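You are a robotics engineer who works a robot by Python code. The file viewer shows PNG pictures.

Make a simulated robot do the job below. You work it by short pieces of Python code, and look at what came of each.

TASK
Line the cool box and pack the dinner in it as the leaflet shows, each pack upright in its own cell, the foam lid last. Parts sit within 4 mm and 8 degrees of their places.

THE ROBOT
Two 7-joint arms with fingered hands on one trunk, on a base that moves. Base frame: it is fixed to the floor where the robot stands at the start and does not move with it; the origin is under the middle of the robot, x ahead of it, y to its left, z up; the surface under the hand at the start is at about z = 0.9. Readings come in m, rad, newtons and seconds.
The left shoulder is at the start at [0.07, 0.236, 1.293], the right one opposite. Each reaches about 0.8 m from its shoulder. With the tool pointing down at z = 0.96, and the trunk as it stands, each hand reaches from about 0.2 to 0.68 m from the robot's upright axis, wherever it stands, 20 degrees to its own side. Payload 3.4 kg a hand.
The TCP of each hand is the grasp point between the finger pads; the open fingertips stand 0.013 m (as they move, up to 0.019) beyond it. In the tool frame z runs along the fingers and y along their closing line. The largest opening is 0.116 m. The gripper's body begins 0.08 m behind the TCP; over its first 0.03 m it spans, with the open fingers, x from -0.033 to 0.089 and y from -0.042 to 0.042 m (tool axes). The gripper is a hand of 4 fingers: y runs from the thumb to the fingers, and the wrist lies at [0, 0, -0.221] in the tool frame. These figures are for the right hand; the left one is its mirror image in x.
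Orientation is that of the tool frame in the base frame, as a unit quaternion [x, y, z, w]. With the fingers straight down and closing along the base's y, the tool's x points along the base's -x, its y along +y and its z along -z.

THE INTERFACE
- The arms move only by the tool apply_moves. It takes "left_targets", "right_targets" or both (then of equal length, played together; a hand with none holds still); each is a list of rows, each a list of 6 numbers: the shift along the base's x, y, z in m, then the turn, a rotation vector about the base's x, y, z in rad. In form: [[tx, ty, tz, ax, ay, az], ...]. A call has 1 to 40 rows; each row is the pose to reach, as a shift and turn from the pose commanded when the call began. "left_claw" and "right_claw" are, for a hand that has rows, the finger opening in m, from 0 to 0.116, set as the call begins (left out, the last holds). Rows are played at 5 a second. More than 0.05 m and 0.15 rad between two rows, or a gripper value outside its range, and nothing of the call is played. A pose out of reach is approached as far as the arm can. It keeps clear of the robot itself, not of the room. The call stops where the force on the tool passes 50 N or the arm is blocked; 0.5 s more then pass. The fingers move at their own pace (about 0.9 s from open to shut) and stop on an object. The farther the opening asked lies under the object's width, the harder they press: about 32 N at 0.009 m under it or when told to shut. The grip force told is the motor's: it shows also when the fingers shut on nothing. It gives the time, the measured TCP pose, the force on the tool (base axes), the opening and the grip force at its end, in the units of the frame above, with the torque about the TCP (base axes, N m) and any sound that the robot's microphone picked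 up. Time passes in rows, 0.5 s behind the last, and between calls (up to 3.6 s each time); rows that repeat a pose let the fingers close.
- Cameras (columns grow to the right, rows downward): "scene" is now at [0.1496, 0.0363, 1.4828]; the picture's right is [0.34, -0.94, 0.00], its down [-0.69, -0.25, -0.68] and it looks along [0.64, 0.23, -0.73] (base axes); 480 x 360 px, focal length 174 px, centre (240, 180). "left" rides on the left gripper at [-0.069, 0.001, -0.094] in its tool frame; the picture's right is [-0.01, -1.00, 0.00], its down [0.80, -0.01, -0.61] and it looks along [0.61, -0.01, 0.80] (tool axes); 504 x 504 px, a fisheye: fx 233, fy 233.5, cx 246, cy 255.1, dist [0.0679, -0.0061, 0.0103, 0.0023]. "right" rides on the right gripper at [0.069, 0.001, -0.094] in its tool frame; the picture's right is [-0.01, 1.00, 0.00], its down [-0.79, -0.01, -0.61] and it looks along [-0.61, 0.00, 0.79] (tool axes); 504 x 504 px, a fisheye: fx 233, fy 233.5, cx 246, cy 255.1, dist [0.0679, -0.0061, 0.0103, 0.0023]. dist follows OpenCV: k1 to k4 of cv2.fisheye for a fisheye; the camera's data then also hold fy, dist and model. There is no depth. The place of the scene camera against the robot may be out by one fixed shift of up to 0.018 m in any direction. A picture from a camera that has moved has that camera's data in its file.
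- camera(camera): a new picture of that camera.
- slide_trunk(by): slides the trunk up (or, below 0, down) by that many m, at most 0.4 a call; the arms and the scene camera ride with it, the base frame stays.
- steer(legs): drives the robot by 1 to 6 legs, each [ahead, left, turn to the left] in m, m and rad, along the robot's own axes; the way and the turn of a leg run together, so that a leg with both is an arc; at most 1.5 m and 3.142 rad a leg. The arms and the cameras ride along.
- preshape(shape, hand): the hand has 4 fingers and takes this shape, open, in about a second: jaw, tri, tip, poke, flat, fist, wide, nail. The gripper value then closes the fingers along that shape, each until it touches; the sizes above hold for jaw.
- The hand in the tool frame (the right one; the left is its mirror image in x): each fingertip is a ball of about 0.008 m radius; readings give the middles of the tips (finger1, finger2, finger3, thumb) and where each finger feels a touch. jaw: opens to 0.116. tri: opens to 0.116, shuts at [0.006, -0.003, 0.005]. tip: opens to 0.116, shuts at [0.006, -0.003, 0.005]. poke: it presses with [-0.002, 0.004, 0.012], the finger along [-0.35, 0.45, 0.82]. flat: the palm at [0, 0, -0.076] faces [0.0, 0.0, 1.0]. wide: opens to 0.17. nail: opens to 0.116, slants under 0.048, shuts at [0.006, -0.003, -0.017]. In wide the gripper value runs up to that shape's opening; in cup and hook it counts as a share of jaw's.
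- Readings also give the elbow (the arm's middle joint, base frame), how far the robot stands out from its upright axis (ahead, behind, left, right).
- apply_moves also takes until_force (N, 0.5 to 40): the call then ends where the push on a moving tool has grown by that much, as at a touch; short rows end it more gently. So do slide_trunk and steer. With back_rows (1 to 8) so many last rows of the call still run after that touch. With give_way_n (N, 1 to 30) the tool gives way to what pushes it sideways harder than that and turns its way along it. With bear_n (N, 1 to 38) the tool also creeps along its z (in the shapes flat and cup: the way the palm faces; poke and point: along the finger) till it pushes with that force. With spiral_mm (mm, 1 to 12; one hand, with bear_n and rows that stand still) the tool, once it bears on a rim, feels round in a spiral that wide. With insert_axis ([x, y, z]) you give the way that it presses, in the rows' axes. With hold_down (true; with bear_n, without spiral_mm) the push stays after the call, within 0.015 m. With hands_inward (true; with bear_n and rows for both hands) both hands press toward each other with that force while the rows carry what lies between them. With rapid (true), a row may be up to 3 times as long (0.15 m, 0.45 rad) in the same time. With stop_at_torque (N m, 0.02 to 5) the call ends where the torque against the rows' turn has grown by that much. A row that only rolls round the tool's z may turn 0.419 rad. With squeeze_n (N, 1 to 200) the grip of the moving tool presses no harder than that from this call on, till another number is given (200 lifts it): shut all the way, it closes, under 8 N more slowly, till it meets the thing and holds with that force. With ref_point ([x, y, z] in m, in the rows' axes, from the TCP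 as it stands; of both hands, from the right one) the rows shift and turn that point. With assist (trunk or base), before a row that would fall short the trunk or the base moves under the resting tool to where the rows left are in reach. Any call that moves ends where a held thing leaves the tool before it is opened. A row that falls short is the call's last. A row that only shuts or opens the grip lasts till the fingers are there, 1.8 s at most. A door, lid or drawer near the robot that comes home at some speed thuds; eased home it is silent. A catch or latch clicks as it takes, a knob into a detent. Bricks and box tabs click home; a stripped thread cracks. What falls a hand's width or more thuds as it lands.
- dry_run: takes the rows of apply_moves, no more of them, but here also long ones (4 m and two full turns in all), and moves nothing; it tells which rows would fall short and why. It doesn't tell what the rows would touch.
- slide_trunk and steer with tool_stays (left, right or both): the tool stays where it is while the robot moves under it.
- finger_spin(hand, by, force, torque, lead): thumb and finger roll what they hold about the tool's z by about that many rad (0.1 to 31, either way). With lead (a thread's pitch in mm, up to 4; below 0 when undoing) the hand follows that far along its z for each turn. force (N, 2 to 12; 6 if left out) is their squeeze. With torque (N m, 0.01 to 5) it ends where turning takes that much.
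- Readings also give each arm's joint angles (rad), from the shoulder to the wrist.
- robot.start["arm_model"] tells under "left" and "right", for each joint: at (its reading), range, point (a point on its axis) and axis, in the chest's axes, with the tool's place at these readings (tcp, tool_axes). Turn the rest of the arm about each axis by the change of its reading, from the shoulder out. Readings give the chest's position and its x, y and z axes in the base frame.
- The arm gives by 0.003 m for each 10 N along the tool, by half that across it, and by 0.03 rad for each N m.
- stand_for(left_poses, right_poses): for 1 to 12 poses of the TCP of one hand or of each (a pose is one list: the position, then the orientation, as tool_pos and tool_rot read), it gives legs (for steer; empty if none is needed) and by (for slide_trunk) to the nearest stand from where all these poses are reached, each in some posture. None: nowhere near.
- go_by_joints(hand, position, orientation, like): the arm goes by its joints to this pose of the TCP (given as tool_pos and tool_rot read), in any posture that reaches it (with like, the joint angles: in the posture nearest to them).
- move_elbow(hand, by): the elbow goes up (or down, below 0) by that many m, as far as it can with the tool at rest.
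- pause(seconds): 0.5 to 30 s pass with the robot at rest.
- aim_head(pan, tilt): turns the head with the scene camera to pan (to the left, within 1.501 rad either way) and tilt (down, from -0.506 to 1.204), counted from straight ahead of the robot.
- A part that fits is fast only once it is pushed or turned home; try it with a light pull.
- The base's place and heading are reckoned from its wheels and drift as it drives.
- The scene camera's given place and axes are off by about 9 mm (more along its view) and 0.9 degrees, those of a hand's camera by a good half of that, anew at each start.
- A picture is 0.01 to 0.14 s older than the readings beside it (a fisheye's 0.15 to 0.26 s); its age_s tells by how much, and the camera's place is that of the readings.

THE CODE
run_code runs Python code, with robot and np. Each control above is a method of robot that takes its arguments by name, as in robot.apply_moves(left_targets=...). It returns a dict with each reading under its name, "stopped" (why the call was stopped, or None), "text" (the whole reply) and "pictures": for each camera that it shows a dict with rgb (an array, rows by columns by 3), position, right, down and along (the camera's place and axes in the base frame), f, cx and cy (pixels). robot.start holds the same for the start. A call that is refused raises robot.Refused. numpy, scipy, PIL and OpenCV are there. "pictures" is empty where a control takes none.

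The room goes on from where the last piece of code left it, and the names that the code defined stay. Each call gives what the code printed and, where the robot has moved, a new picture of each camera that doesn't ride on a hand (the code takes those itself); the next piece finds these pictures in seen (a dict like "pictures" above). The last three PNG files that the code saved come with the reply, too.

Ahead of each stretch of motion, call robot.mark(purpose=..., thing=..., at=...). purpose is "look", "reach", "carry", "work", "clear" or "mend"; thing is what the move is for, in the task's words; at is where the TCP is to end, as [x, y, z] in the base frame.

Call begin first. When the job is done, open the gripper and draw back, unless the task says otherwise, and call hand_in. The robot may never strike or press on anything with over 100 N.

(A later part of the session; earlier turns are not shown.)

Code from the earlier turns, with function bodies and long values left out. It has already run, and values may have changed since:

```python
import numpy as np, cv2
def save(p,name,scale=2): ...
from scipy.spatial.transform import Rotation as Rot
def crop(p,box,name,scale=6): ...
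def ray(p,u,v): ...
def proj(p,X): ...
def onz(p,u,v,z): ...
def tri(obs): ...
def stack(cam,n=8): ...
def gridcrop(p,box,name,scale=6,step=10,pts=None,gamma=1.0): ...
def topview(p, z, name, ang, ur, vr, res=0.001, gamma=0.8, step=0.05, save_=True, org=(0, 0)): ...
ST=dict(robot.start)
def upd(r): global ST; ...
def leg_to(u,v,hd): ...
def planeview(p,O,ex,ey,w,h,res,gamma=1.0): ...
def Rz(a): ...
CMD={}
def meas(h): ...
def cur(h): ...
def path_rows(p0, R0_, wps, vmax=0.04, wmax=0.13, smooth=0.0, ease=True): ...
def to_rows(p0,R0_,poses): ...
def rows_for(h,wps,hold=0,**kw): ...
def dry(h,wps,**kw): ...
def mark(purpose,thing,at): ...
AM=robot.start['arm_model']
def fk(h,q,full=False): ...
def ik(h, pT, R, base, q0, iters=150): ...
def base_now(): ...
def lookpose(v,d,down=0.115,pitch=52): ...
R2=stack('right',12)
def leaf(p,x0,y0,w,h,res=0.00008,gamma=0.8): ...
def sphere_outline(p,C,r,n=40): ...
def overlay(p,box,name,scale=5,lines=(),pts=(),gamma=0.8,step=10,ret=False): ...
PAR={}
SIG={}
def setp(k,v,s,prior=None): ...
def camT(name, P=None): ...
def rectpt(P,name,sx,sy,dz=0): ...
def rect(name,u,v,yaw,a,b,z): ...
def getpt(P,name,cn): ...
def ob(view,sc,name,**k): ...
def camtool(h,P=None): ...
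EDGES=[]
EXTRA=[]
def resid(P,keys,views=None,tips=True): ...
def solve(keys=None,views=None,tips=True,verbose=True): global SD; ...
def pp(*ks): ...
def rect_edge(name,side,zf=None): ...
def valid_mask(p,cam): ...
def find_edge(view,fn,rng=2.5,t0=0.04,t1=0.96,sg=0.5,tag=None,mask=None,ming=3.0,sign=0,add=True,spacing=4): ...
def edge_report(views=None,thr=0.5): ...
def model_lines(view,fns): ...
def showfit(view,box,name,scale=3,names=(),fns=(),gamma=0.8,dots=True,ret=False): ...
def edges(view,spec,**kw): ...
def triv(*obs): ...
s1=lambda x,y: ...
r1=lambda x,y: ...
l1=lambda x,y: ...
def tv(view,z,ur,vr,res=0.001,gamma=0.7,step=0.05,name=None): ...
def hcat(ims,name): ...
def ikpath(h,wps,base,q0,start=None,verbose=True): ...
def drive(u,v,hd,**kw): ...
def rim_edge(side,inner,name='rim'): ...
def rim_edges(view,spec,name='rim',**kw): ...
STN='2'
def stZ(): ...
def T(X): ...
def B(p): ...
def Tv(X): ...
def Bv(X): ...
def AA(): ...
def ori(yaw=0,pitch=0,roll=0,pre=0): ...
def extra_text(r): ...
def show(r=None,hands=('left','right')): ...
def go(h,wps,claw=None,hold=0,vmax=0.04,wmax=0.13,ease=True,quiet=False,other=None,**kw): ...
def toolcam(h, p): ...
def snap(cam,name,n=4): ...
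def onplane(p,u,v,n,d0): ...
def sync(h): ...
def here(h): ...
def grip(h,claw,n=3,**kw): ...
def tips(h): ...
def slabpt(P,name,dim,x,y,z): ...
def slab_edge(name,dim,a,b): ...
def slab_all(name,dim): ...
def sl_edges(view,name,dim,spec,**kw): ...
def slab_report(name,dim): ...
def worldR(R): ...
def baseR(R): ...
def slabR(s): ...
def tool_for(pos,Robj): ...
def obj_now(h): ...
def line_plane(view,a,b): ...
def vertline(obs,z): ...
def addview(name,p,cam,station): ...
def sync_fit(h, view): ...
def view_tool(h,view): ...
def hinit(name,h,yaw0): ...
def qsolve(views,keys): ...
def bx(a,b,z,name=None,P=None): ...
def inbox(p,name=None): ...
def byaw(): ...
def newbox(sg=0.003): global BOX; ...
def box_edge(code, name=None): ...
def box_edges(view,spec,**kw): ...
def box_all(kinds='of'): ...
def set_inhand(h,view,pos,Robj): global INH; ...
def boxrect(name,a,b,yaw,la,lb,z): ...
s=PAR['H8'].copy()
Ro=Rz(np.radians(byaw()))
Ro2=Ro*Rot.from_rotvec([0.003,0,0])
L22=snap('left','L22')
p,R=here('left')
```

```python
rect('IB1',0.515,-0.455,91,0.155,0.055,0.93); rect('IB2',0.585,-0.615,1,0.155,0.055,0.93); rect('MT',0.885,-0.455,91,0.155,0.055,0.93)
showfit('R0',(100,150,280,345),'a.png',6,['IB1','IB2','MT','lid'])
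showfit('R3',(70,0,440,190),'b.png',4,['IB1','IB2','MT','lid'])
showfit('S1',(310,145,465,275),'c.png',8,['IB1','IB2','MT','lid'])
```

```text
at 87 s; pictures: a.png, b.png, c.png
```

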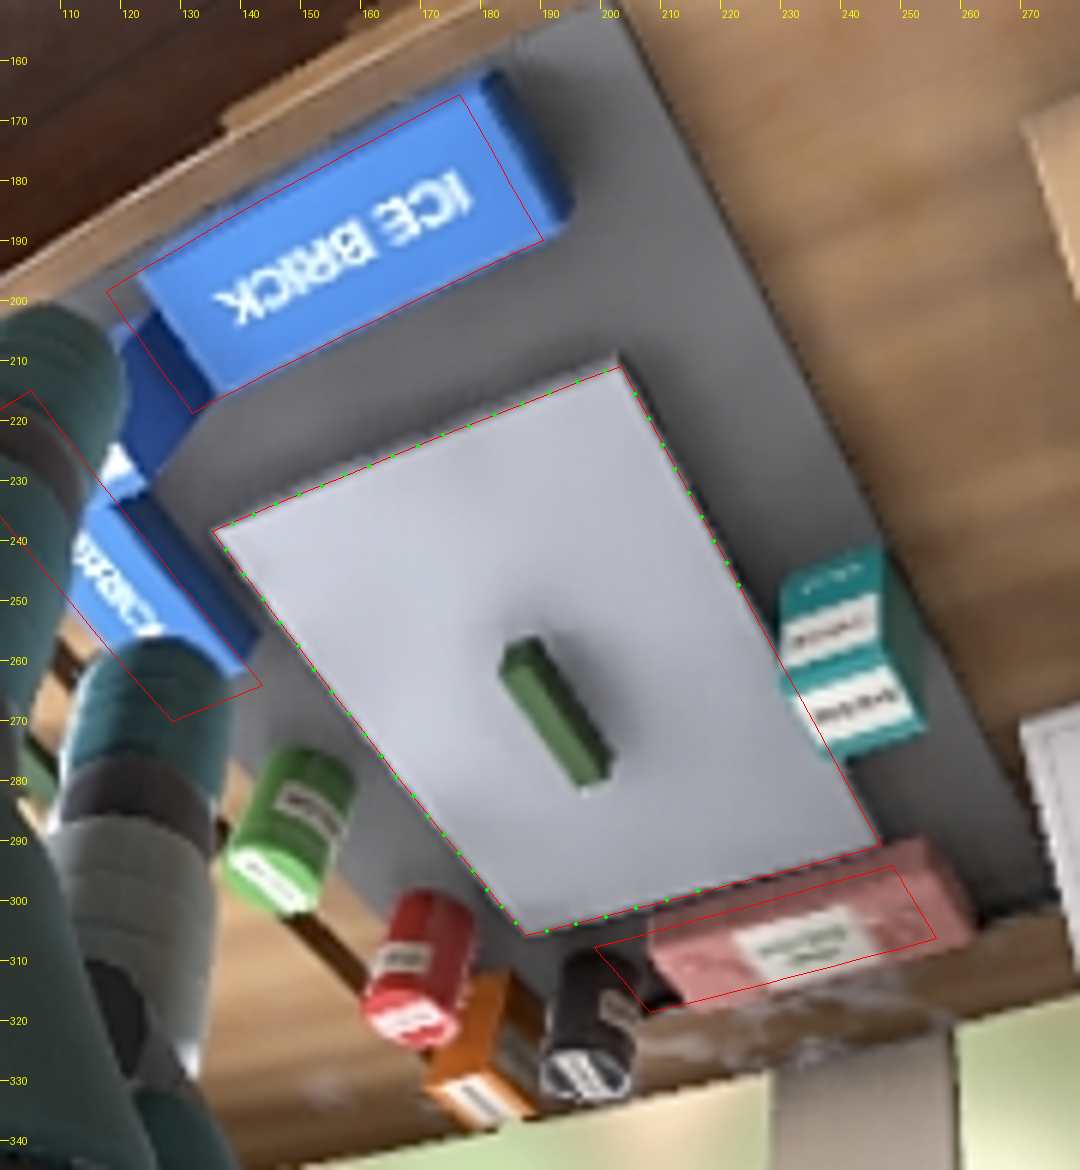

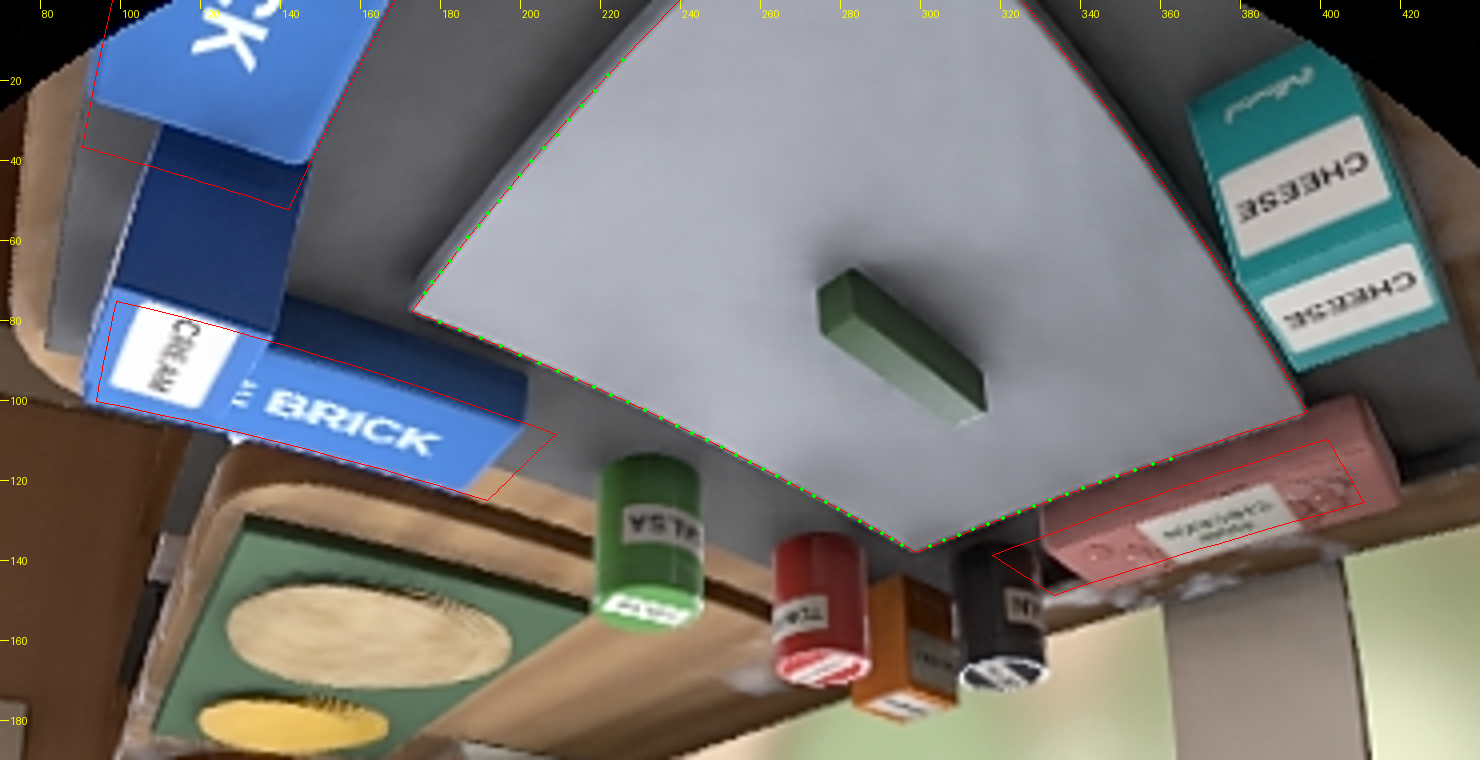

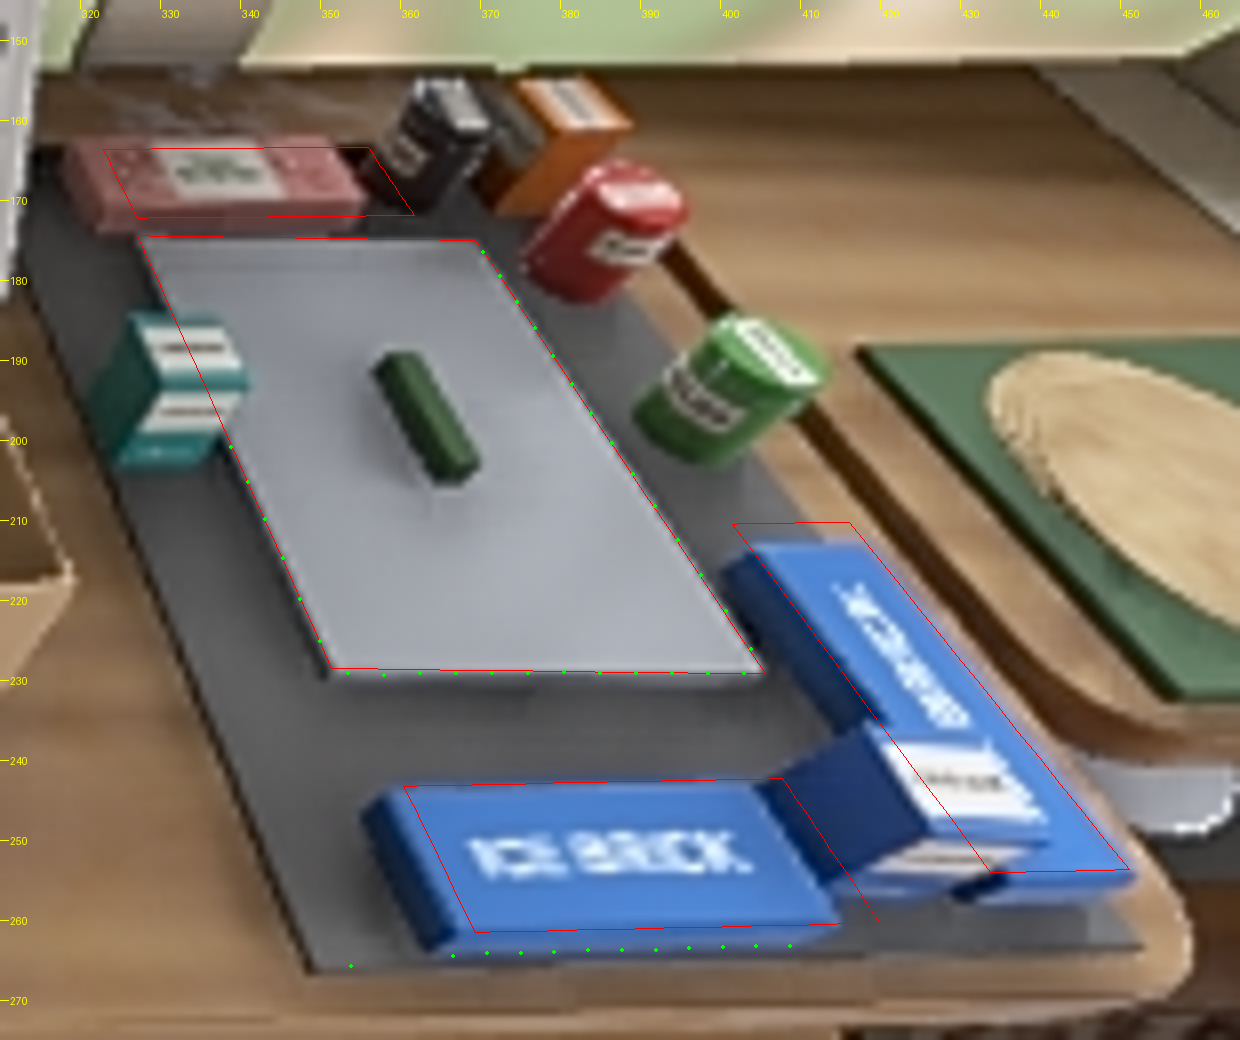

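```python
def obc(view,box,sc,name,**k): ob(view,1,name,**{c:(box[0]+x/sc,box[1]+y/sc) for c,(x,y) in k.items()})
obc('R0',(100,150),6,'IB1',FL=(478,80),FR=(563,227),NL=(137,270),NR=(222,402)); obc('R0',(100,150),6,'MT',FR=(975,942),NR=(690,1012),NL=(650,950)); obc('R0',(100,150),6,'IB2',FL=(245,675))
obc('R3',(70,0),4,'IB1',NL=(90,98),NR=(303,165)); obc('R3',(70,0),4,'IB2',FL=(527,422),FR=(468,490)); obc('R3',(70,0),4,'MT',NL=(1045,540),NR=(1088,588),FR=(1400,508))
obc('S1',(310,145),8,'IB1',FR=(385,787),FL=(455,937),NR=(752,782),NL=(840,925)); obc('S1',(310,145),8,'IB2',FL=(752,545),FR=(866,545),NR=(1137,873),NL=(1008,880)); obc('S1',(310,145),8,'MT',FR=(72,140),NR=(328,137),NL=(365,203),FL=(105,207))
EXTRA.append(lambda P:np.concatenate([P['IB1'][3:]-P['IB2'][3:],[P['IB1'][5]-P['MT'][5]]])/0.0005)
qsolve(['R0','R3','S1'],['IB1','IB2','MT']); pp('IB1','IB2','MT','lid')
r0=lambda x,y:('R0',100+x/6,150+y/6); r3=lambda x,y:('R3',70+x/4,y/4); s1=lambda x,y:('S1',310+x/8,145+y/8)
PK={}
for n,o in dict(teal=[r0(850,708),r3(1352,303),s1(192,346)],green=[r0(272,878),r3(648,607),s1(770,350)],red=[r0(408,1017),r3(823,667),s1(635,196)],orange=[r0(482,1100),r3(905,703),s1(573,102)],black=[r0(585,1074),r3(1003,673),s1(455,104)],blue=[r3(175,353),s1(960,782)]).items():
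    X,e=triv(*o); PK[n]=X; print(n,X,e)
print('handle',triv(r0(555,720),r3(895,365),s1(428,412)))
print('milk',triv(('L1',100+260/3,668/3),('S1',85+170/10,135+975/10)))
# leaflet step 3: brick edges by colour
im=leaf(R2,0.187,0.05,0.085,0.075).astype(float)
blue=im[...,2]-im[...,0]; red=im[...,0]-im[...,2]
for row in (380,420,600):
    for nm,ch,th in (('blue',blue,35),('red',red,22)):
        m=(ch[row-3:row+4].mean(0)>th).astype(int); d=np.flatnonzero(np.diff(m)); print(row,nm,d)
```

```text
n 400 median|r| 0.18 rms 0.51
IB1 [ 513.8 -443.7 1590.1  147.1   54.3  929. ] +- [0.6 1.5 7.  1.3 0.9 2.1]
IB2 [ 578.7 -617.6   42.7  147.    54.2  928.9] +- [ 1.4  2.9 14.2  1.3  1.   2.2]
MT [ 895.9 -437.3 1552.9  148.2   52.1  929. ] +- [ 3.1  1.5 16.9  1.9  2.6  2.1]
lid [ 725.  -475.2  -14.7  257.5  188.4  917.1] +- 
teal [ 0.7306 -0.3444  0.9731] [[0.5, 0.3], [-0.5, -0.2], [0.2, 0.2]]
green [ 0.7333 -0.6229  0.9668] [[-0.3, 0.2], [0.7, 0.0], [0.0, 0.3]]
red [ 0.8371 -0.6196  0.9672] [[-0.0, 0.1], [0.4, -0.3], [0.2, 0.0]]
orange [ 0.9119 -0.6273  0.9656] [[-0.3, 0.2], [0.3, 0.0], [-0.2, 0.2]]
black [ 0.9114 -0.5633  0.964 ] [[0.1, 0.5], [0.2, -0.4], [0.2, 0.2]]
blue [ 0.5264 -0.5574  0.9689] [[0.0, 0.9], [-0.3, 0.2]]
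handle (array([ 0.729 , -0.4814,  0.9247]), [[-0.6, 0.4], [1.3, -1.4], [0.2, -0.0]])
milk (array([0.5601, 0.4247, 0.9709]), [[-0.3, 0.2], [0.2, -0.0]])
380 blue [248 400 667 818]
380 red [456 608]
420 blue [238 389 658 809]
420 red [447 600]
600 blue [283 345 617 768]
600 red [406 558]
at 87 s; pictures: none, as the robot has not moved
```

```python
def leg_to(u,v,hd):
    x,y,h=ST['robot x, y, heading']; t=B([u,v,0])[:2]-[x,y]
    d=np.array([t[0]*np.cos(h)+t[1]*np.sin(h),-t[0]*np.sin(h)+t[1]*np.cos(h)]); th=hd-h
    if abs(th)>1e-4:
        Vm=np.array([[np.sin(th),-(1-np.cos(th))],[1-np.cos(th),np.sin(th)]])/th
        d=np.linalg.solve(Vm,d)
    return [float(d[0]),float(d[1]),float(th)]
def base_now():
    x,y,hh=ST['robot x, y, heading']; t=T([x,y,0]); return (t[0],t[1],np.degrees(hh-AA()),ST['chest position'][2])
def sim_leg(leg):
    b=base_now(); u,v,h=b[0],b[1],np.radians(b[2]); worst=0; n=50
    for i in range(n):
        u+=(leg[0]*np.cos(h)-leg[1]*np.sin(h))/n; v+=(leg[0]*np.sin(h)+leg[1]*np.cos(h))/n; h+=leg[2]/n
        worst=max(worst,u+0.105*abs(np.cos(h))+0.115*abs(np.sin(h))+0.12)
    return round(worst,3)
def drive(u,v,hd,**kw):
    global STN
    leg=leg_to(u,v,AA()+np.radians(hd)); w=sim_leg(leg); print('base front at most',w); assert w<0.45
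    r=upd(robot.steer(legs=[leg],**kw)); CMD.clear()
    n=str(int(STN)+1); setp('st_'+n,PAR['st_'+STN],[0.012,0.012,0.025]); STN=n
    print(extra_text(r)); show(r); return r
def ik(h,pT,R,base,q0,iters=150):
    Rb=Rz(AA()+np.radians(base[2])).as_matrix(); ob_=B([base[0],base[1],base[3]])
    pc=Rb.T@(B(pT)-ob_); Rc=Rb.T@R.as_matrix()
    lim=np.array(AM[h]['range']); lo=lim[:,0]+0.06; hi=lim[:,1]-0.06; q=np.array(q0,float)
    for it in range(iters):
        pos,Rt,pts,axs=fk(h,q,True)
        e=np.concatenate([pc-pos,0.3*Rot.from_matrix(Rc@Rt.T).as_rotvec()])
        if np.linalg.norm(e)<2e-4: break
        J=np.vstack([np.cross(axs,pos-pts).T,0.3*axs.T]); free=np.ones(7)
        for _ in range(3):
            Jf=J*free; dq=Jf.T@np.linalg.solve(Jf@Jf.T+4e-4*np.eye(6),e)
            bad=((q+dq<lo)|(q+dq>hi))&(free>0)
            if not bad.any(): break
            free[bad]=0
        m=np.abs(dq).max()
        if m>0.25: dq*=0.25/m
        q=np.clip(q+dq,lo,hi)
    return q,np.linalg.norm(e)
RW=[('IB1up',(0.514,-0.43,1.02),ori(91)),('IB1',(0.514,-0.43,0.926),ori(91)),('up',(0.55,-0.35,1.08),ori(70)),('Lup',(0.677,-0.033,1.08),ori(2)),('L',(0.677,-0.033,0.935),ori(2)),('Lup',(0.677,-0.033,1.08),ori(2)),
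    ('IB2up',(0.594,-0.617,1.03),ori(2)),('IB2',(0.594,-0.617,0.926),ori(2)),('Rup',(0.68,-0.12,1.08),ori(2)),('R',(0.68,-0.12,0.935),ori(2))]
ikpath('right',RW,(0.17,-0.09,8,1.305),ST['right_joint angles']);
print(sim_leg(leg_to(0.17,-0.09,AA()+np.radians(8))))
```

```text
IB1up    err 0.0001 worst 0.0002 reach 0.278 [ 1.55  1.84 -1.8   2.35 -1.74  1.4   0.65] elbow [ 0.27 -0.59  1.3 ]
  IB1      err 0.0001 worst 0.0001 reach 0.313 [ 1.42  1.69 -2.01  2.2  -1.93  1.1   0.72] elbow [ 0.3  -0.59  1.29]
  up       err 0.0001 worst 0.0001 reach 0.283 [ 1.69  1.52 -1.71  2.32 -1.58  1.56  1.29] elbow [ 0.35 -0.58  1.31]
  Lup      err 0.0000 worst 0.0001 reach 0.497 [ 1.63  0.21 -1.67  1.28 -1.49  1.5   2.74] elbow [ 0.55 -0.3   1.32]
  L        err 0.0001 worst 0.0001 reach 0.519 [ 1.39  0.13 -1.81  1.13 -1.62  1.26  2.7 ] elbow [ 0.54 -0.28  1.25]
  Lup      err 0.0001 worst 0.0001 reach 0.497 [ 1.63  0.21 -1.67  1.28 -1.49  1.5   2.74] elbow [ 0.55 -0.3   1.32]
  IB2up    err 0.0001 worst 0.0001 reach 0.446 [ 1.65  1.72 -1.8   1.59 -1.59  1.42  1.54] elbow [ 0.3  -0.59  1.3 ]
  IB2      err 0.0002 worst 0.0002 reach 0.470 [ 1.51  1.59 -2.02  1.45 -1.51  1.07  1.52] elbow [ 0.33 -0.58  1.29]
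  Rup      err 0.0001 worst 0.0002 reach 0.456 [ 1.69  0.5  -1.74  1.53 -1.46  1.47  2.7 ] elbow [ 0.54 -0.38  1.33]
  R        err 0.0001 worst 0.0001 reach 0.479 [ 1.45  0.42 -1.87  1.4  -1.63  1.21  2.68] elbow [ 0.54 -0.36  1.26]
0.42
at 87 s; pictures: none, as the robot has not moved
```

```python
p,R=here('left')
mark('clear','second short foam wall',p+[0,0,0.1])
go('left',[(p+[0,0,0.1],R)],quiet=True)
mark('reach','ice brick',(0.514,-0.43,0.926))
drive(0.17,-0.09,8)
upd(robot.aim_head(pan=-0.3,tilt=0.9))
S24=snap('scene','S24');L24=snap('left','L24');R24=snap('right','R24')
showfit('S24',(60,100,460,300),'a.png',3.5,['deck','lid','IB1','matL'],box_all('o'))
showfit('L24',(0,0,504,380),'b.png',2.5,['deck','matL'],box_all('o'))
showfit('R24',(0,0,504,380),'c.png',2.5,['deck','matL'],box_all('o'))
```

```text
base front at most 0.42
[]
t 91.0 stopped: None
left T [0.5227 0.2889 1.1531] F [-0.1 -0.4  0.2] M [-0.   -0.01  0.  ] open 0.0261 grip 0.1 q [ 1.27  1.3  -1.02  2.03 -1.53  1.84  0.06]
right T [ 0.7272 -0.1015  1.151 ] F [ 0.3 -0.1 -0.2] M [ 0.01 -0.    0.02] open 0.1157 grip 0.0 q [ 1.53  0.61 -1.49  1.12 -0.86  1.42  0.2 ]
base [ 0.1673 -0.0948] hd 8.7 chest z 1.3074
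L24 tool by cam [0.5242 0.2896 1.1527]
R24 tool by cam [ 0.7289 -0.1021  1.1494]
at 93 s; pictures: scene, a.png, b.png, c.png
```

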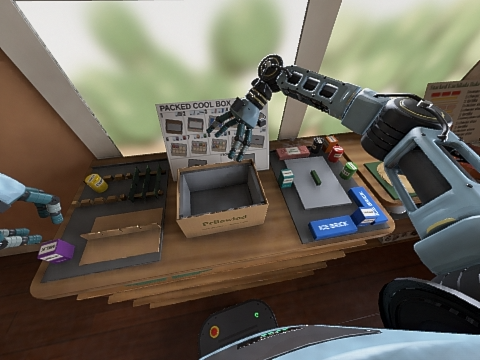

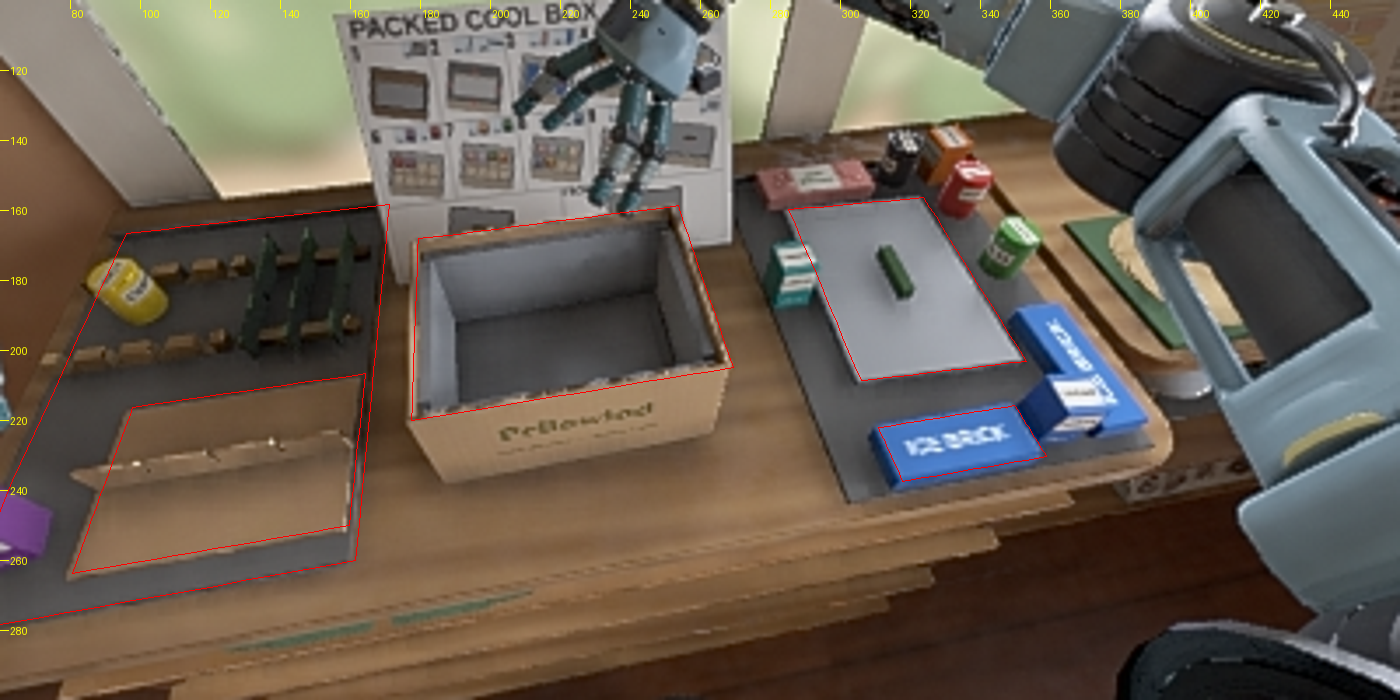

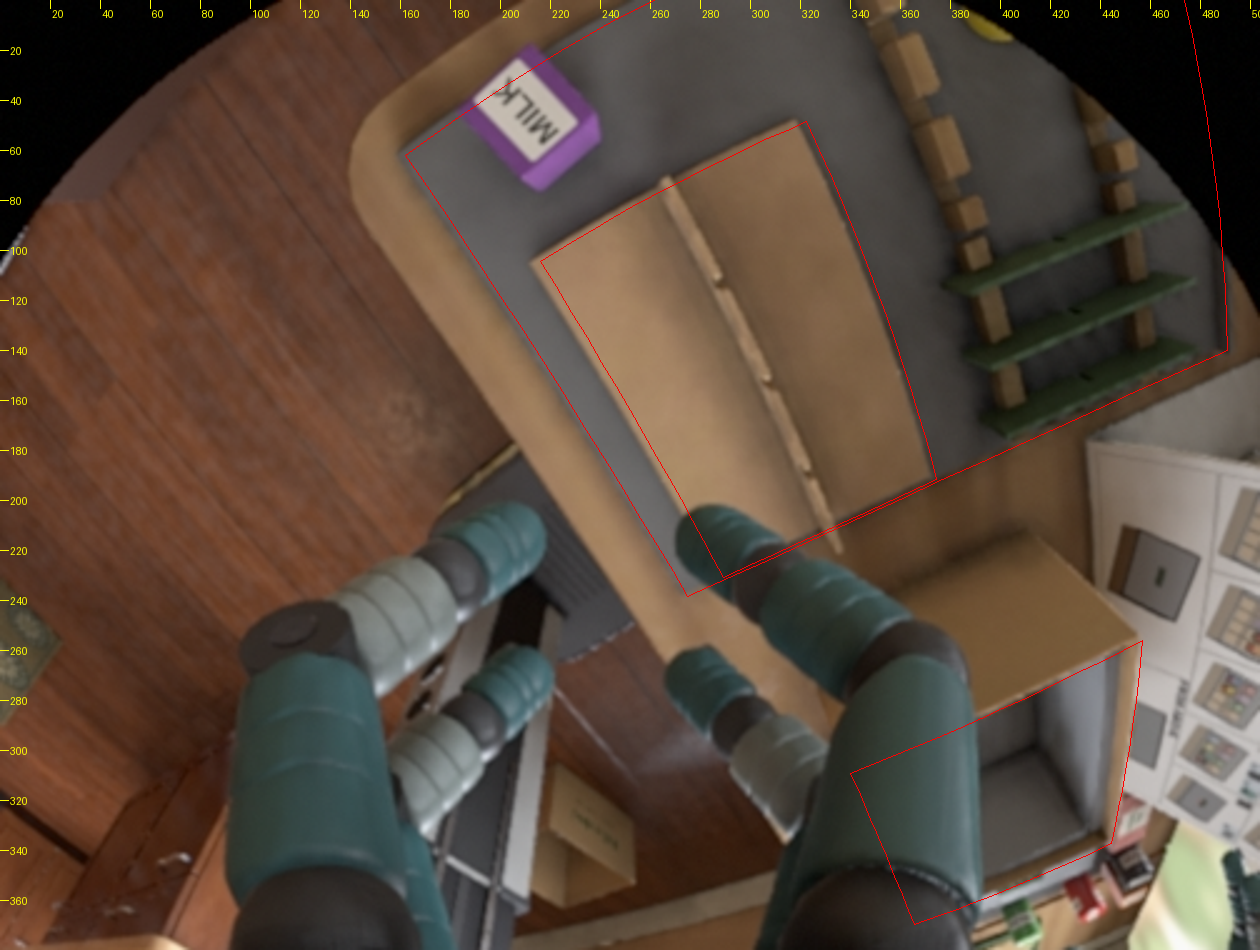

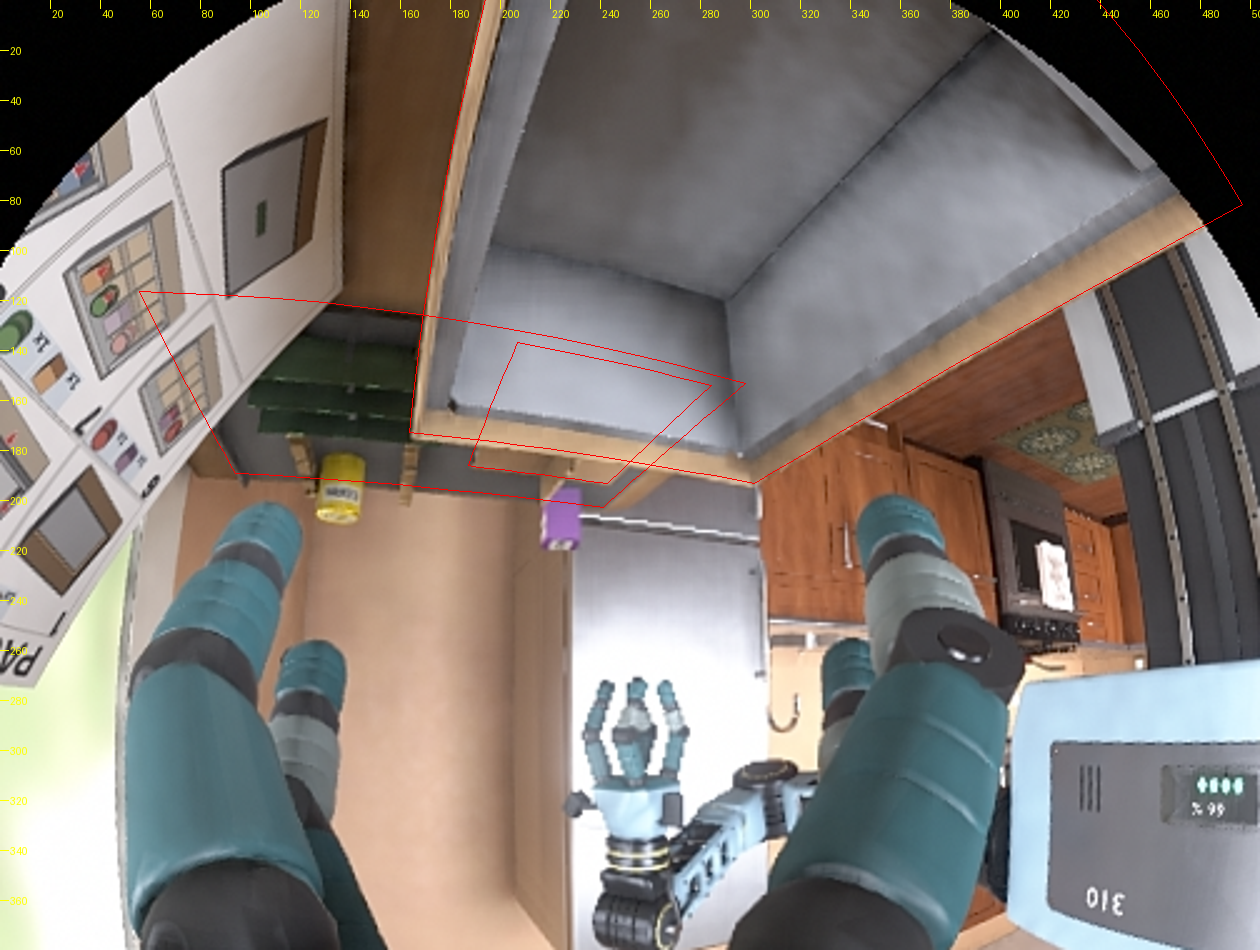

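```python
EDGES[:]=[e for e in EDGES if not(e['view']=='S1' and e['tag']=='matRN')]
for it in range(3):
    rg=4 if it==0 else 1.8
    edges('L24',dict(deck=[('N',0.25,0.95),'F',('L',0.05,0.4),('L',0.6,0.95)]),rng=rg)
    box_edges('R24',[('Fo',0.5,0.95),('No',0.1,0.4),('No',0.7,0.95),('Lo',0.7,0.95)],rng=min(rg,2.5))
    edges('S24',dict(lid=['N','R',('L',0.05,0.45)],deck=['F','L']),rng=1.8); box_edges('S24',[('Nb',0.1,0.9),('VNL',0.1,0.9),('VNR',0.1,0.9)],rng=1.8)
    qsolve(['L24','R24','S24'],['st_'+STN])
edge_report(['L24','R24','S24'],0.4); pp('st_'+STN,'v_L24','v_R24')
w=PAR['IB1']; Rg=ori(np.degrees(w[2])); xt=worldR(Rg).apply([1,0,0]); g=np.array([w[0],w[1],0.926])-0.015*xt
sync_fit('right','R24'); print(g)
wps=[((0.62,-0.30,1.12),ori(100,15)),(g+[0,0,0.09],Rg)]
dry('right',wps+[(g,Rg),(g+[0,0,0.14],Rg),(bx(0.015,0.044,1.08),ori(byaw())),(bx(0.015,0.044,0.935),ori(byaw()))])
```

```text
n 218 median|r| 0.11 rms 0.25
n 219 median|r| 0.12 rms 0.31
n 219 median|r| 0.12 rms 0.31
st_3 [2.9 3.7 4.8] +- [0.6 0.6 1.5]
v_L24 [ 0.2 -0.6 -0.   0.8  0.3 -0.2] +- [0.6 0.6 0.6 1.4 1.3 1.4]
v_R24 [ 0.5 -0.8  0.1  0.5  0.7  0.1] +- [0.6 0.3 0.6 1.2 1.3 1.3]
[ 0.51350966 -0.42868738  0.926     ]
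33 rows: every row is in reach
right fingertips at the last pose, as now bent (base frame): [[0.593, 0.271, 0.932], [0.628, 0.287, 0.932], [0.682, 0.166, 0.932], [0.647, 0.151, 0.932]]
at 93 s; pictures: scene
```

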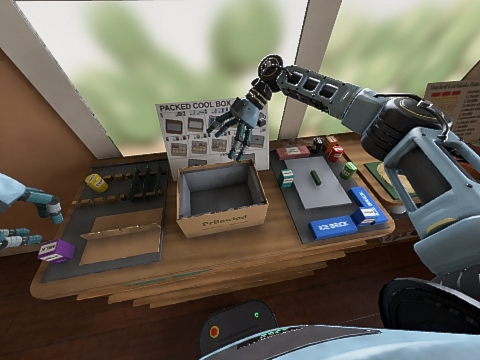

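```python
mark('reach','ice brick',g)
go('right',wps,claw=0.074)
```

```text
right err mm [-2.8  3.1  0.1] deg [-0.04  0.25  0.01]
t 96.4 stopped: None
right T [ 0.5108 -0.4256  1.0161] F [ 0.5  0.  -0.3] M [-0.    0.02 -0.02] open 0.0754 grip 0.1 q [ 1.47  1.85 -1.74  2.38 -1.74  1.37  0.67]
base [ 0.1684 -0.095 ] hd 8.18 chest z 1.3027
at 96 s; pictures: scene
```

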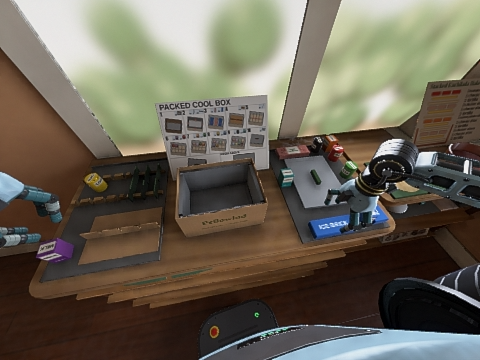

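```python
R25=snap('right','R25')
showfit('R25',(0,0,504,380),'a.png',3,['IB1','IB2','lid','MT'],box_all('o'))
print(ST['right_fingertips'])
```

```text
R25 tool by cam [ 0.5119 -0.4256  1.0169] vs cmd mm [-1.6  3.1  0.9] deg [0.03 0.1  0.15]
[[0.019, 0.0449, 0.0049], [-0.0194, 0.0442, 0.0052], [-0.0192, -0.0449, 0.0033], [0.0196, -0.0452, 0.0056]]
at 96 s; pictures: a.png
```

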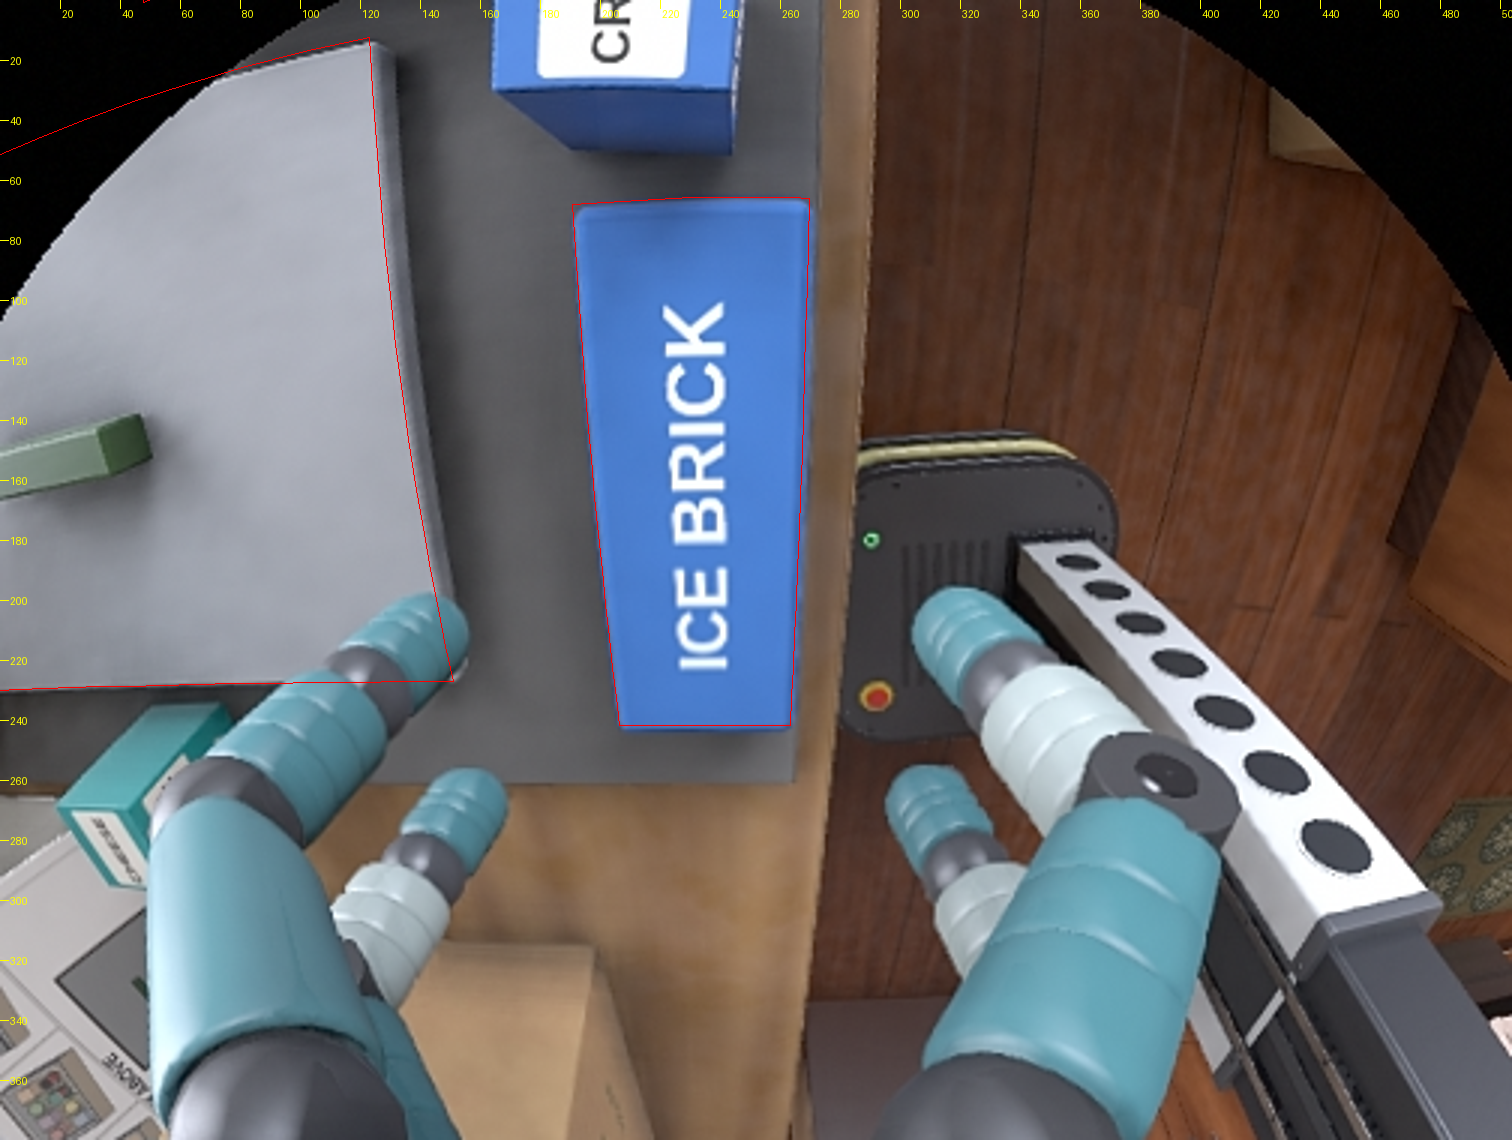

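```python
for it in range(2):
    edges('R25',dict(IB1='NFLR',lid=[('L',0.1,0.25),('R',0.05,0.2)]),rng=2.2)
    qsolve(['R25','R0','R3','S1'],['IB1','IB2','MT'])
edge_report(['R25'],0.35); pp('IB1','IB2','MT','v_R25')
w=PAR['IB1']; Rg=ori(np.degrees(w[2])); xt=worldR(Rg).apply([1,0,0]); g=np.array([w[0],w[1],0.925])-0.015*xt
print(sync_fit('right','R25'),g)
go('right',[(g+[0,0,0.03],Rg,0.03),(g,Rg,0.015)])
grip('right',0.0,squeeze_n=18,n=2); print(ST['right_touch'],ST['right_fingertips'])
R26=snap('right','R26')
showfit('R26',(50,0,450,380),'a.png',2.5,['IB1','lid'])
```

```text
n 506 median|r| 0.16 rms 0.47
n 509 median|r| 0.15 rms 0.48
R25 lidL 4 -0.12 0.82
IB1 [ 513.7 -443.9 1589.1  147.8   55.6  928.9] +- [0.4 0.3 2.8 0.6 0.3 0.7]
IB2 [ 578.9 -618.    42.3  147.6   55.5  928.8] +- [ 1.   1.6 13.8  0.8  0.6  0.9]
MT [ 896.  -437.3 1552.8  148.3   52.1  928.9] +- [ 1.8  1.  16.9  1.7  2.5  0.8]
v_R25 [-0.4 -0.6 -0.7  1.1 -0.9  0.1] +- [0.4 0.4 0.3 1.3 1.4 1.4]
[ 0.51249048 -0.42665552  1.01704987] [ 0.51347042 -0.42891854  0.925     ]
right err mm [ 1.8 -1.9  0.5] deg [0.12 0.22 0.07]
t 98.0 stopped: None
right T [ 0.5152 -0.4308  0.9255] F [-0.8  0.5  0.3] M [ 0.03  0.02 -0.02] open 0.0754 grip 0.0 q [ 1.3   1.71 -1.9   2.23 -1.93  1.09  0.74]
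base [ 0.1684 -0.095 ] hd 8.18 chest z 1.3027
right err mm [ 1.5 -1.9  0.1] deg [0.12 0.22 0.07]
t 99.7 stopped: None
right T [ 0.515  -0.4308  0.9251] F [-0.1  0.6  0.5] M [0.04 0.06 0.01] open 0.0501 grip 18.0 q [ 1.3   1.71 -1.9   2.23 -1.93  1.09  0.74]
base [ 0.1684 -0.095 ] hd 8.3 chest z 1.3027
[[0.02, 0.0293, 0.0044], [-0.0194, 0.0294, 0.0036], [-0.019, -0.0262, 0.0038], [0.0186, -0.0271, 0.0042]] [[0.0187, 0.0337, 0.0052], [-0.0191, 0.0344, 0.0043], [-0.0192, -0.0319, 0.005], [0.0192, -0.0326, 0.0039]]
R26 tool by cam [ 0.516  -0.4294  0.9261] vs cmd mm [ 2.5 -0.5  1.1] deg [-0.08  0.14  0.11]
at 100 s; pictures: scene, a.png
```

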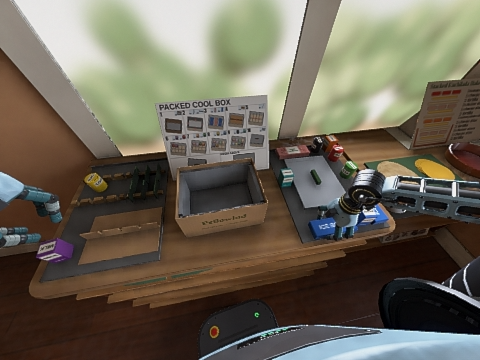

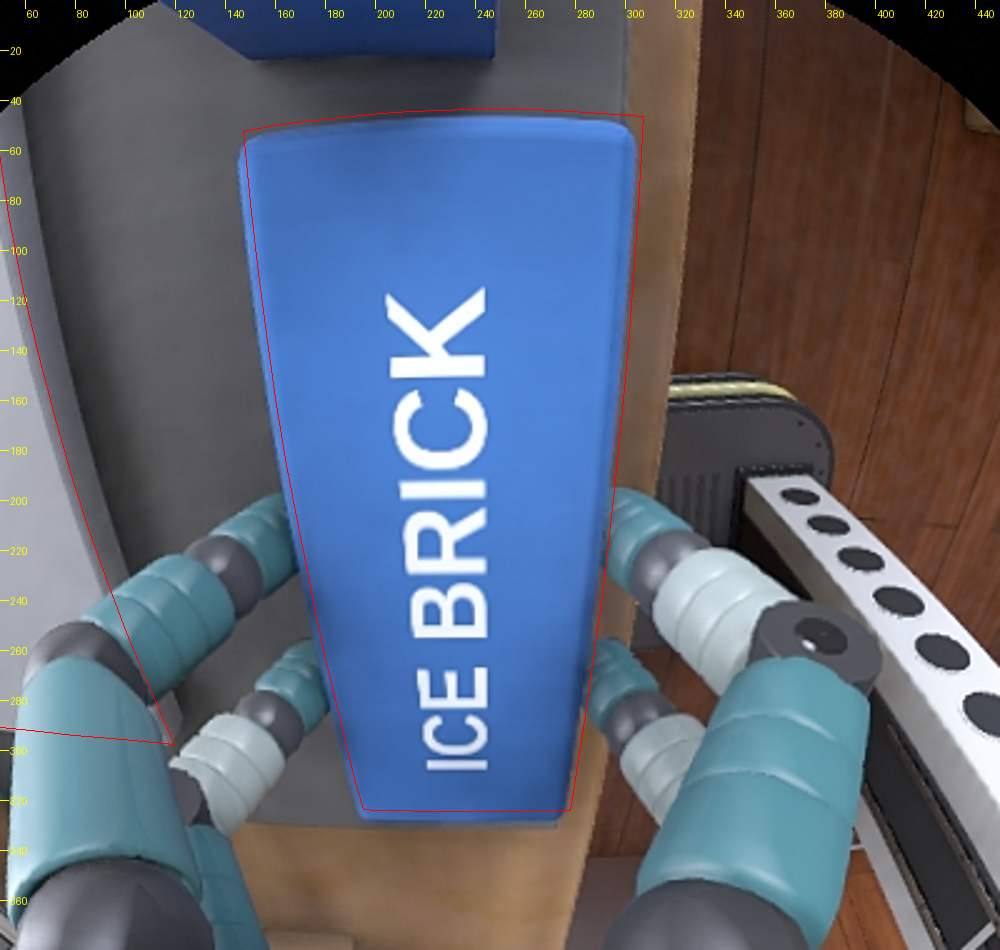

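```python
q=camtool('right')
print('knuckles',[onplane(q,x,y,[1,0,0],0.019).round(4).tolist() for x,y in [(402.5,258),(53,335),(59,268),(413.5,265),(49,330)]])
p,R=here('right')
INH=(np.array([0.0135,0.0005,-0.004]),worldR(R).inv()*Rz(PAR['IB1'][2]))
Ro=Rz(np.radians(byaw()))
mark('carry','ice brick',bx(0.014,0.04,0.934))
go('right',[(p+[0,0,0.03],R,0.02),(p+[0.0,0.02,0.11],R),((0.56,-0.32,1.078),ori(68)),tool_for(bx(0,0.040,1.082),Ro)])
```

```text
knuckles [[0.019, 0.0707, -0.0314], [0.019, -0.0468, -0.0667], [0.019, -0.0652, -0.0371], [0.019, 0.0735, -0.0358], [0.019, -0.0495, -0.0653]]
right err mm [0.2 1.9 1.8] deg [-0.26 -0.19 -0.2 ]
t 104.6 stopped: None
right T [ 0.6757 -0.0358  1.0798] F [ 0.8 -0.1 -2.3] M [ 0.02 -0.05  0.01] open 0.0498 grip 18.3 q [ 1.55  0.24 -1.54  1.35 -1.6   1.58  2.78]
base [ 0.1684 -0.095 ] hd 8.3 chest z 1.3047
at 105 s; pictures: scene
```

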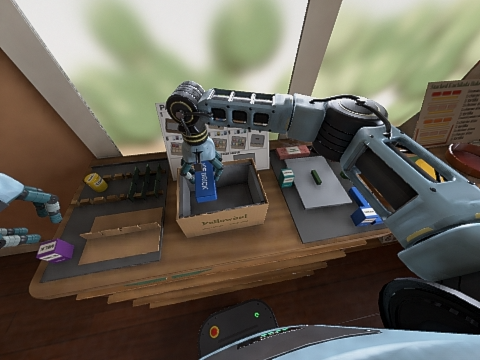

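```python
R27=snap('right','R27')
def rinit(name,h,dims,sg=(0.002,0.002,0.01,0.0003,0.0003,0.0015)):
    po,Rob=obj_now(h); x=Rob.apply([1,0,0]); setp(name,[po[0],po[1],np.arctan2(x[1],x[0]),dims[0],dims[1],po[2]],sg)
rinit('HB','right',(0.148,0.0555))
showfit('R27',(0,0,504,380),'a.png',3,['HB','WF','WB','WL','WR'],box_all('o'))
```

```text
R27 tool by cam [ 0.6764 -0.0351  1.0795] vs cmd mm [1.  2.6 1.5] deg [-0.17 -0.12 -0.07]
at 105 s; pictures: a.png
```

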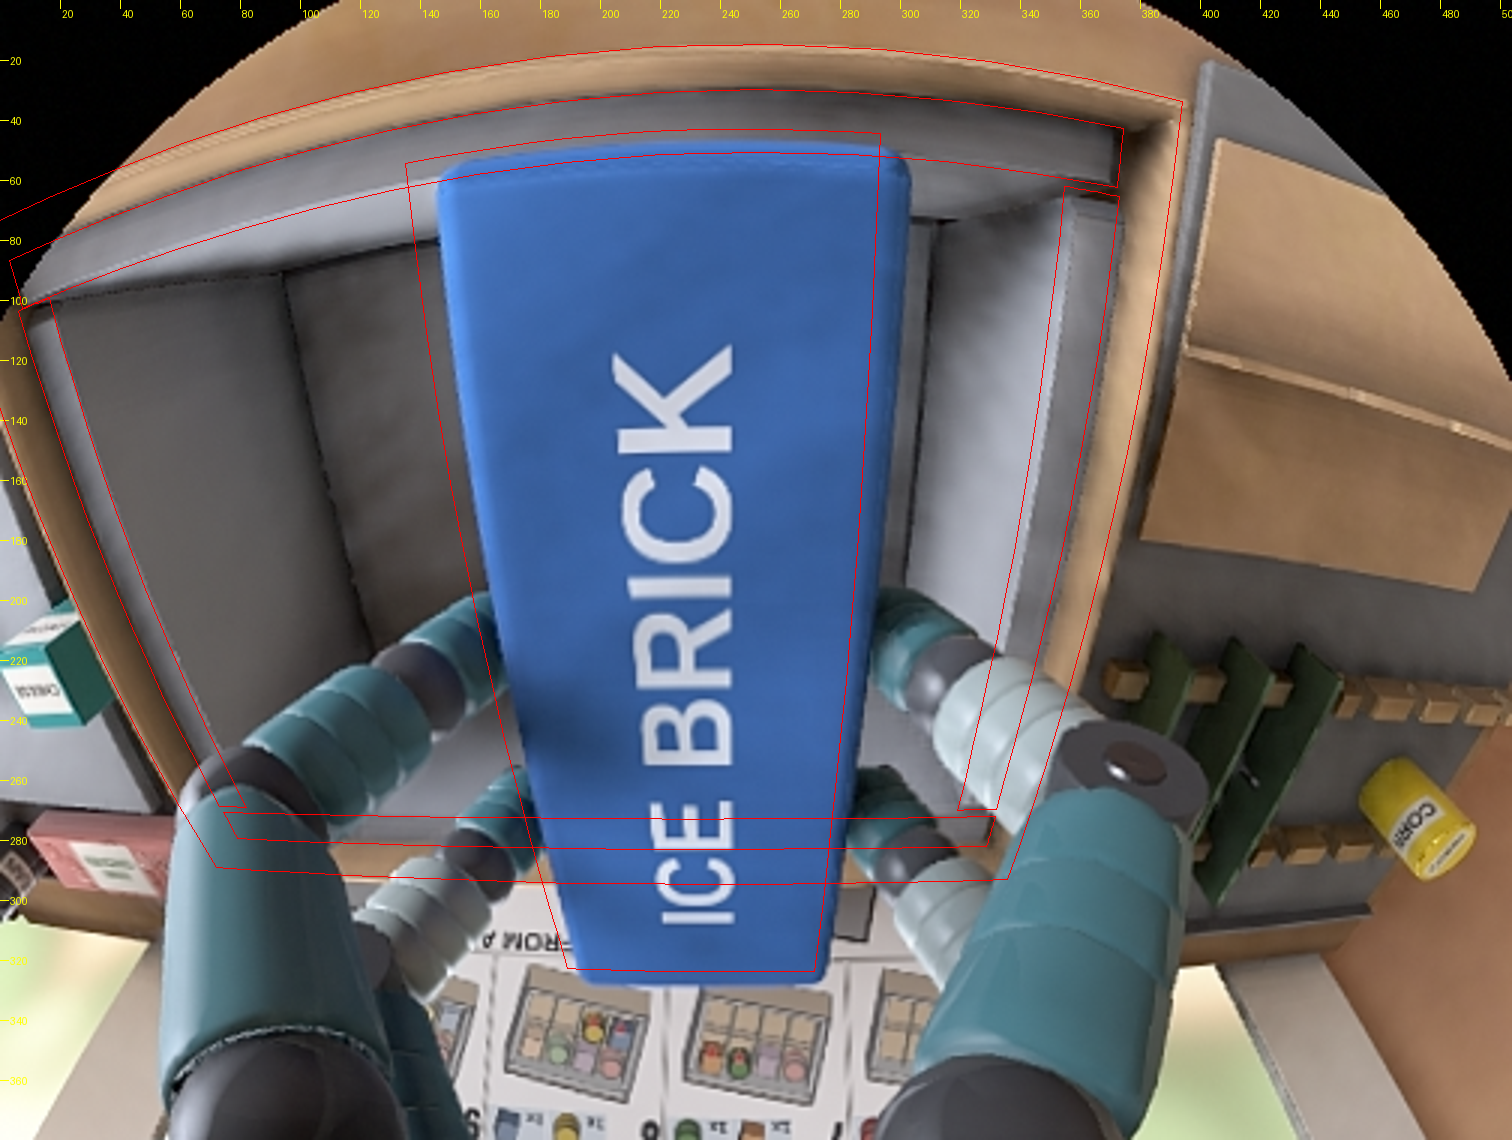

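```python
PAR['HB'][:2]+=[0.002,0.0035]; SIG['HB'][:2]=0.005
for it in range(3):
    rg=3.5 if it==0 else 2
    edges('R27',dict(HB=[('N',0.15,0.85),('F',0.15,0.85),('L',0.05,0.35),('R',0.05,0.35),('L',0.8,0.95),('R',0.8,0.95)][:4]),rng=rg)
    find_edge('R27',rect_edge('HB','L'),t0=0.8,t1=0.95,tag='l2',rng=rg);find_edge('R27',rect_edge('HB','R'),t0=0.8,t1=0.95,tag='r2',rng=rg)
    box_edges('R27',[('No',0.3,0.95),('Lo',0.05,0.45),('Ro',0.3,0.8),('Fo',0.15,0.27)],rng=2)
    qsolve(['R27'],['HB'])
edge_report(['R27'],0.4); pp('HB','v_R27'); w=PAR['HB']; print(inbox([w[0],w[1],w[5]]),np.degrees(w[2])-byaw())
set_inhand('right','R27',[w[0],w[1],w[5]],Rz(w[2]))
tgt=tool_for(bx(0,0.040,0.936),Ro); print('tcp in box',inbox(tgt[0]))
```

```text
n 194 median|r| 0.13 rms 0.41
n 198 median|r| 0.11 rms 0.34
n 198 median|r| 0.11 rms 0.34
R27 boxLo1 7 -0.02 0.6
HB [ 663.5  -33.2   30.3  148.3   54.8 1083.9] +- [0.2 0.2 1.6 0.3 0.2 0.3]
v_R27 [ 1.2 -0.1  0.1  1.1 -0.2  1.7] +- [0.3 0.3 0.2 1.2 1.2 1.3]
[0.00169488 0.04449178 1.08390778] -0.5031835774386852
tool [ 0.6763 -0.034   1.0793] in hand [12.7  1.3 -4.6]
tcp in box [0.01275712 0.0388033  0.93137199]
at 105 s; pictures: none, as the robot has not moved
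```

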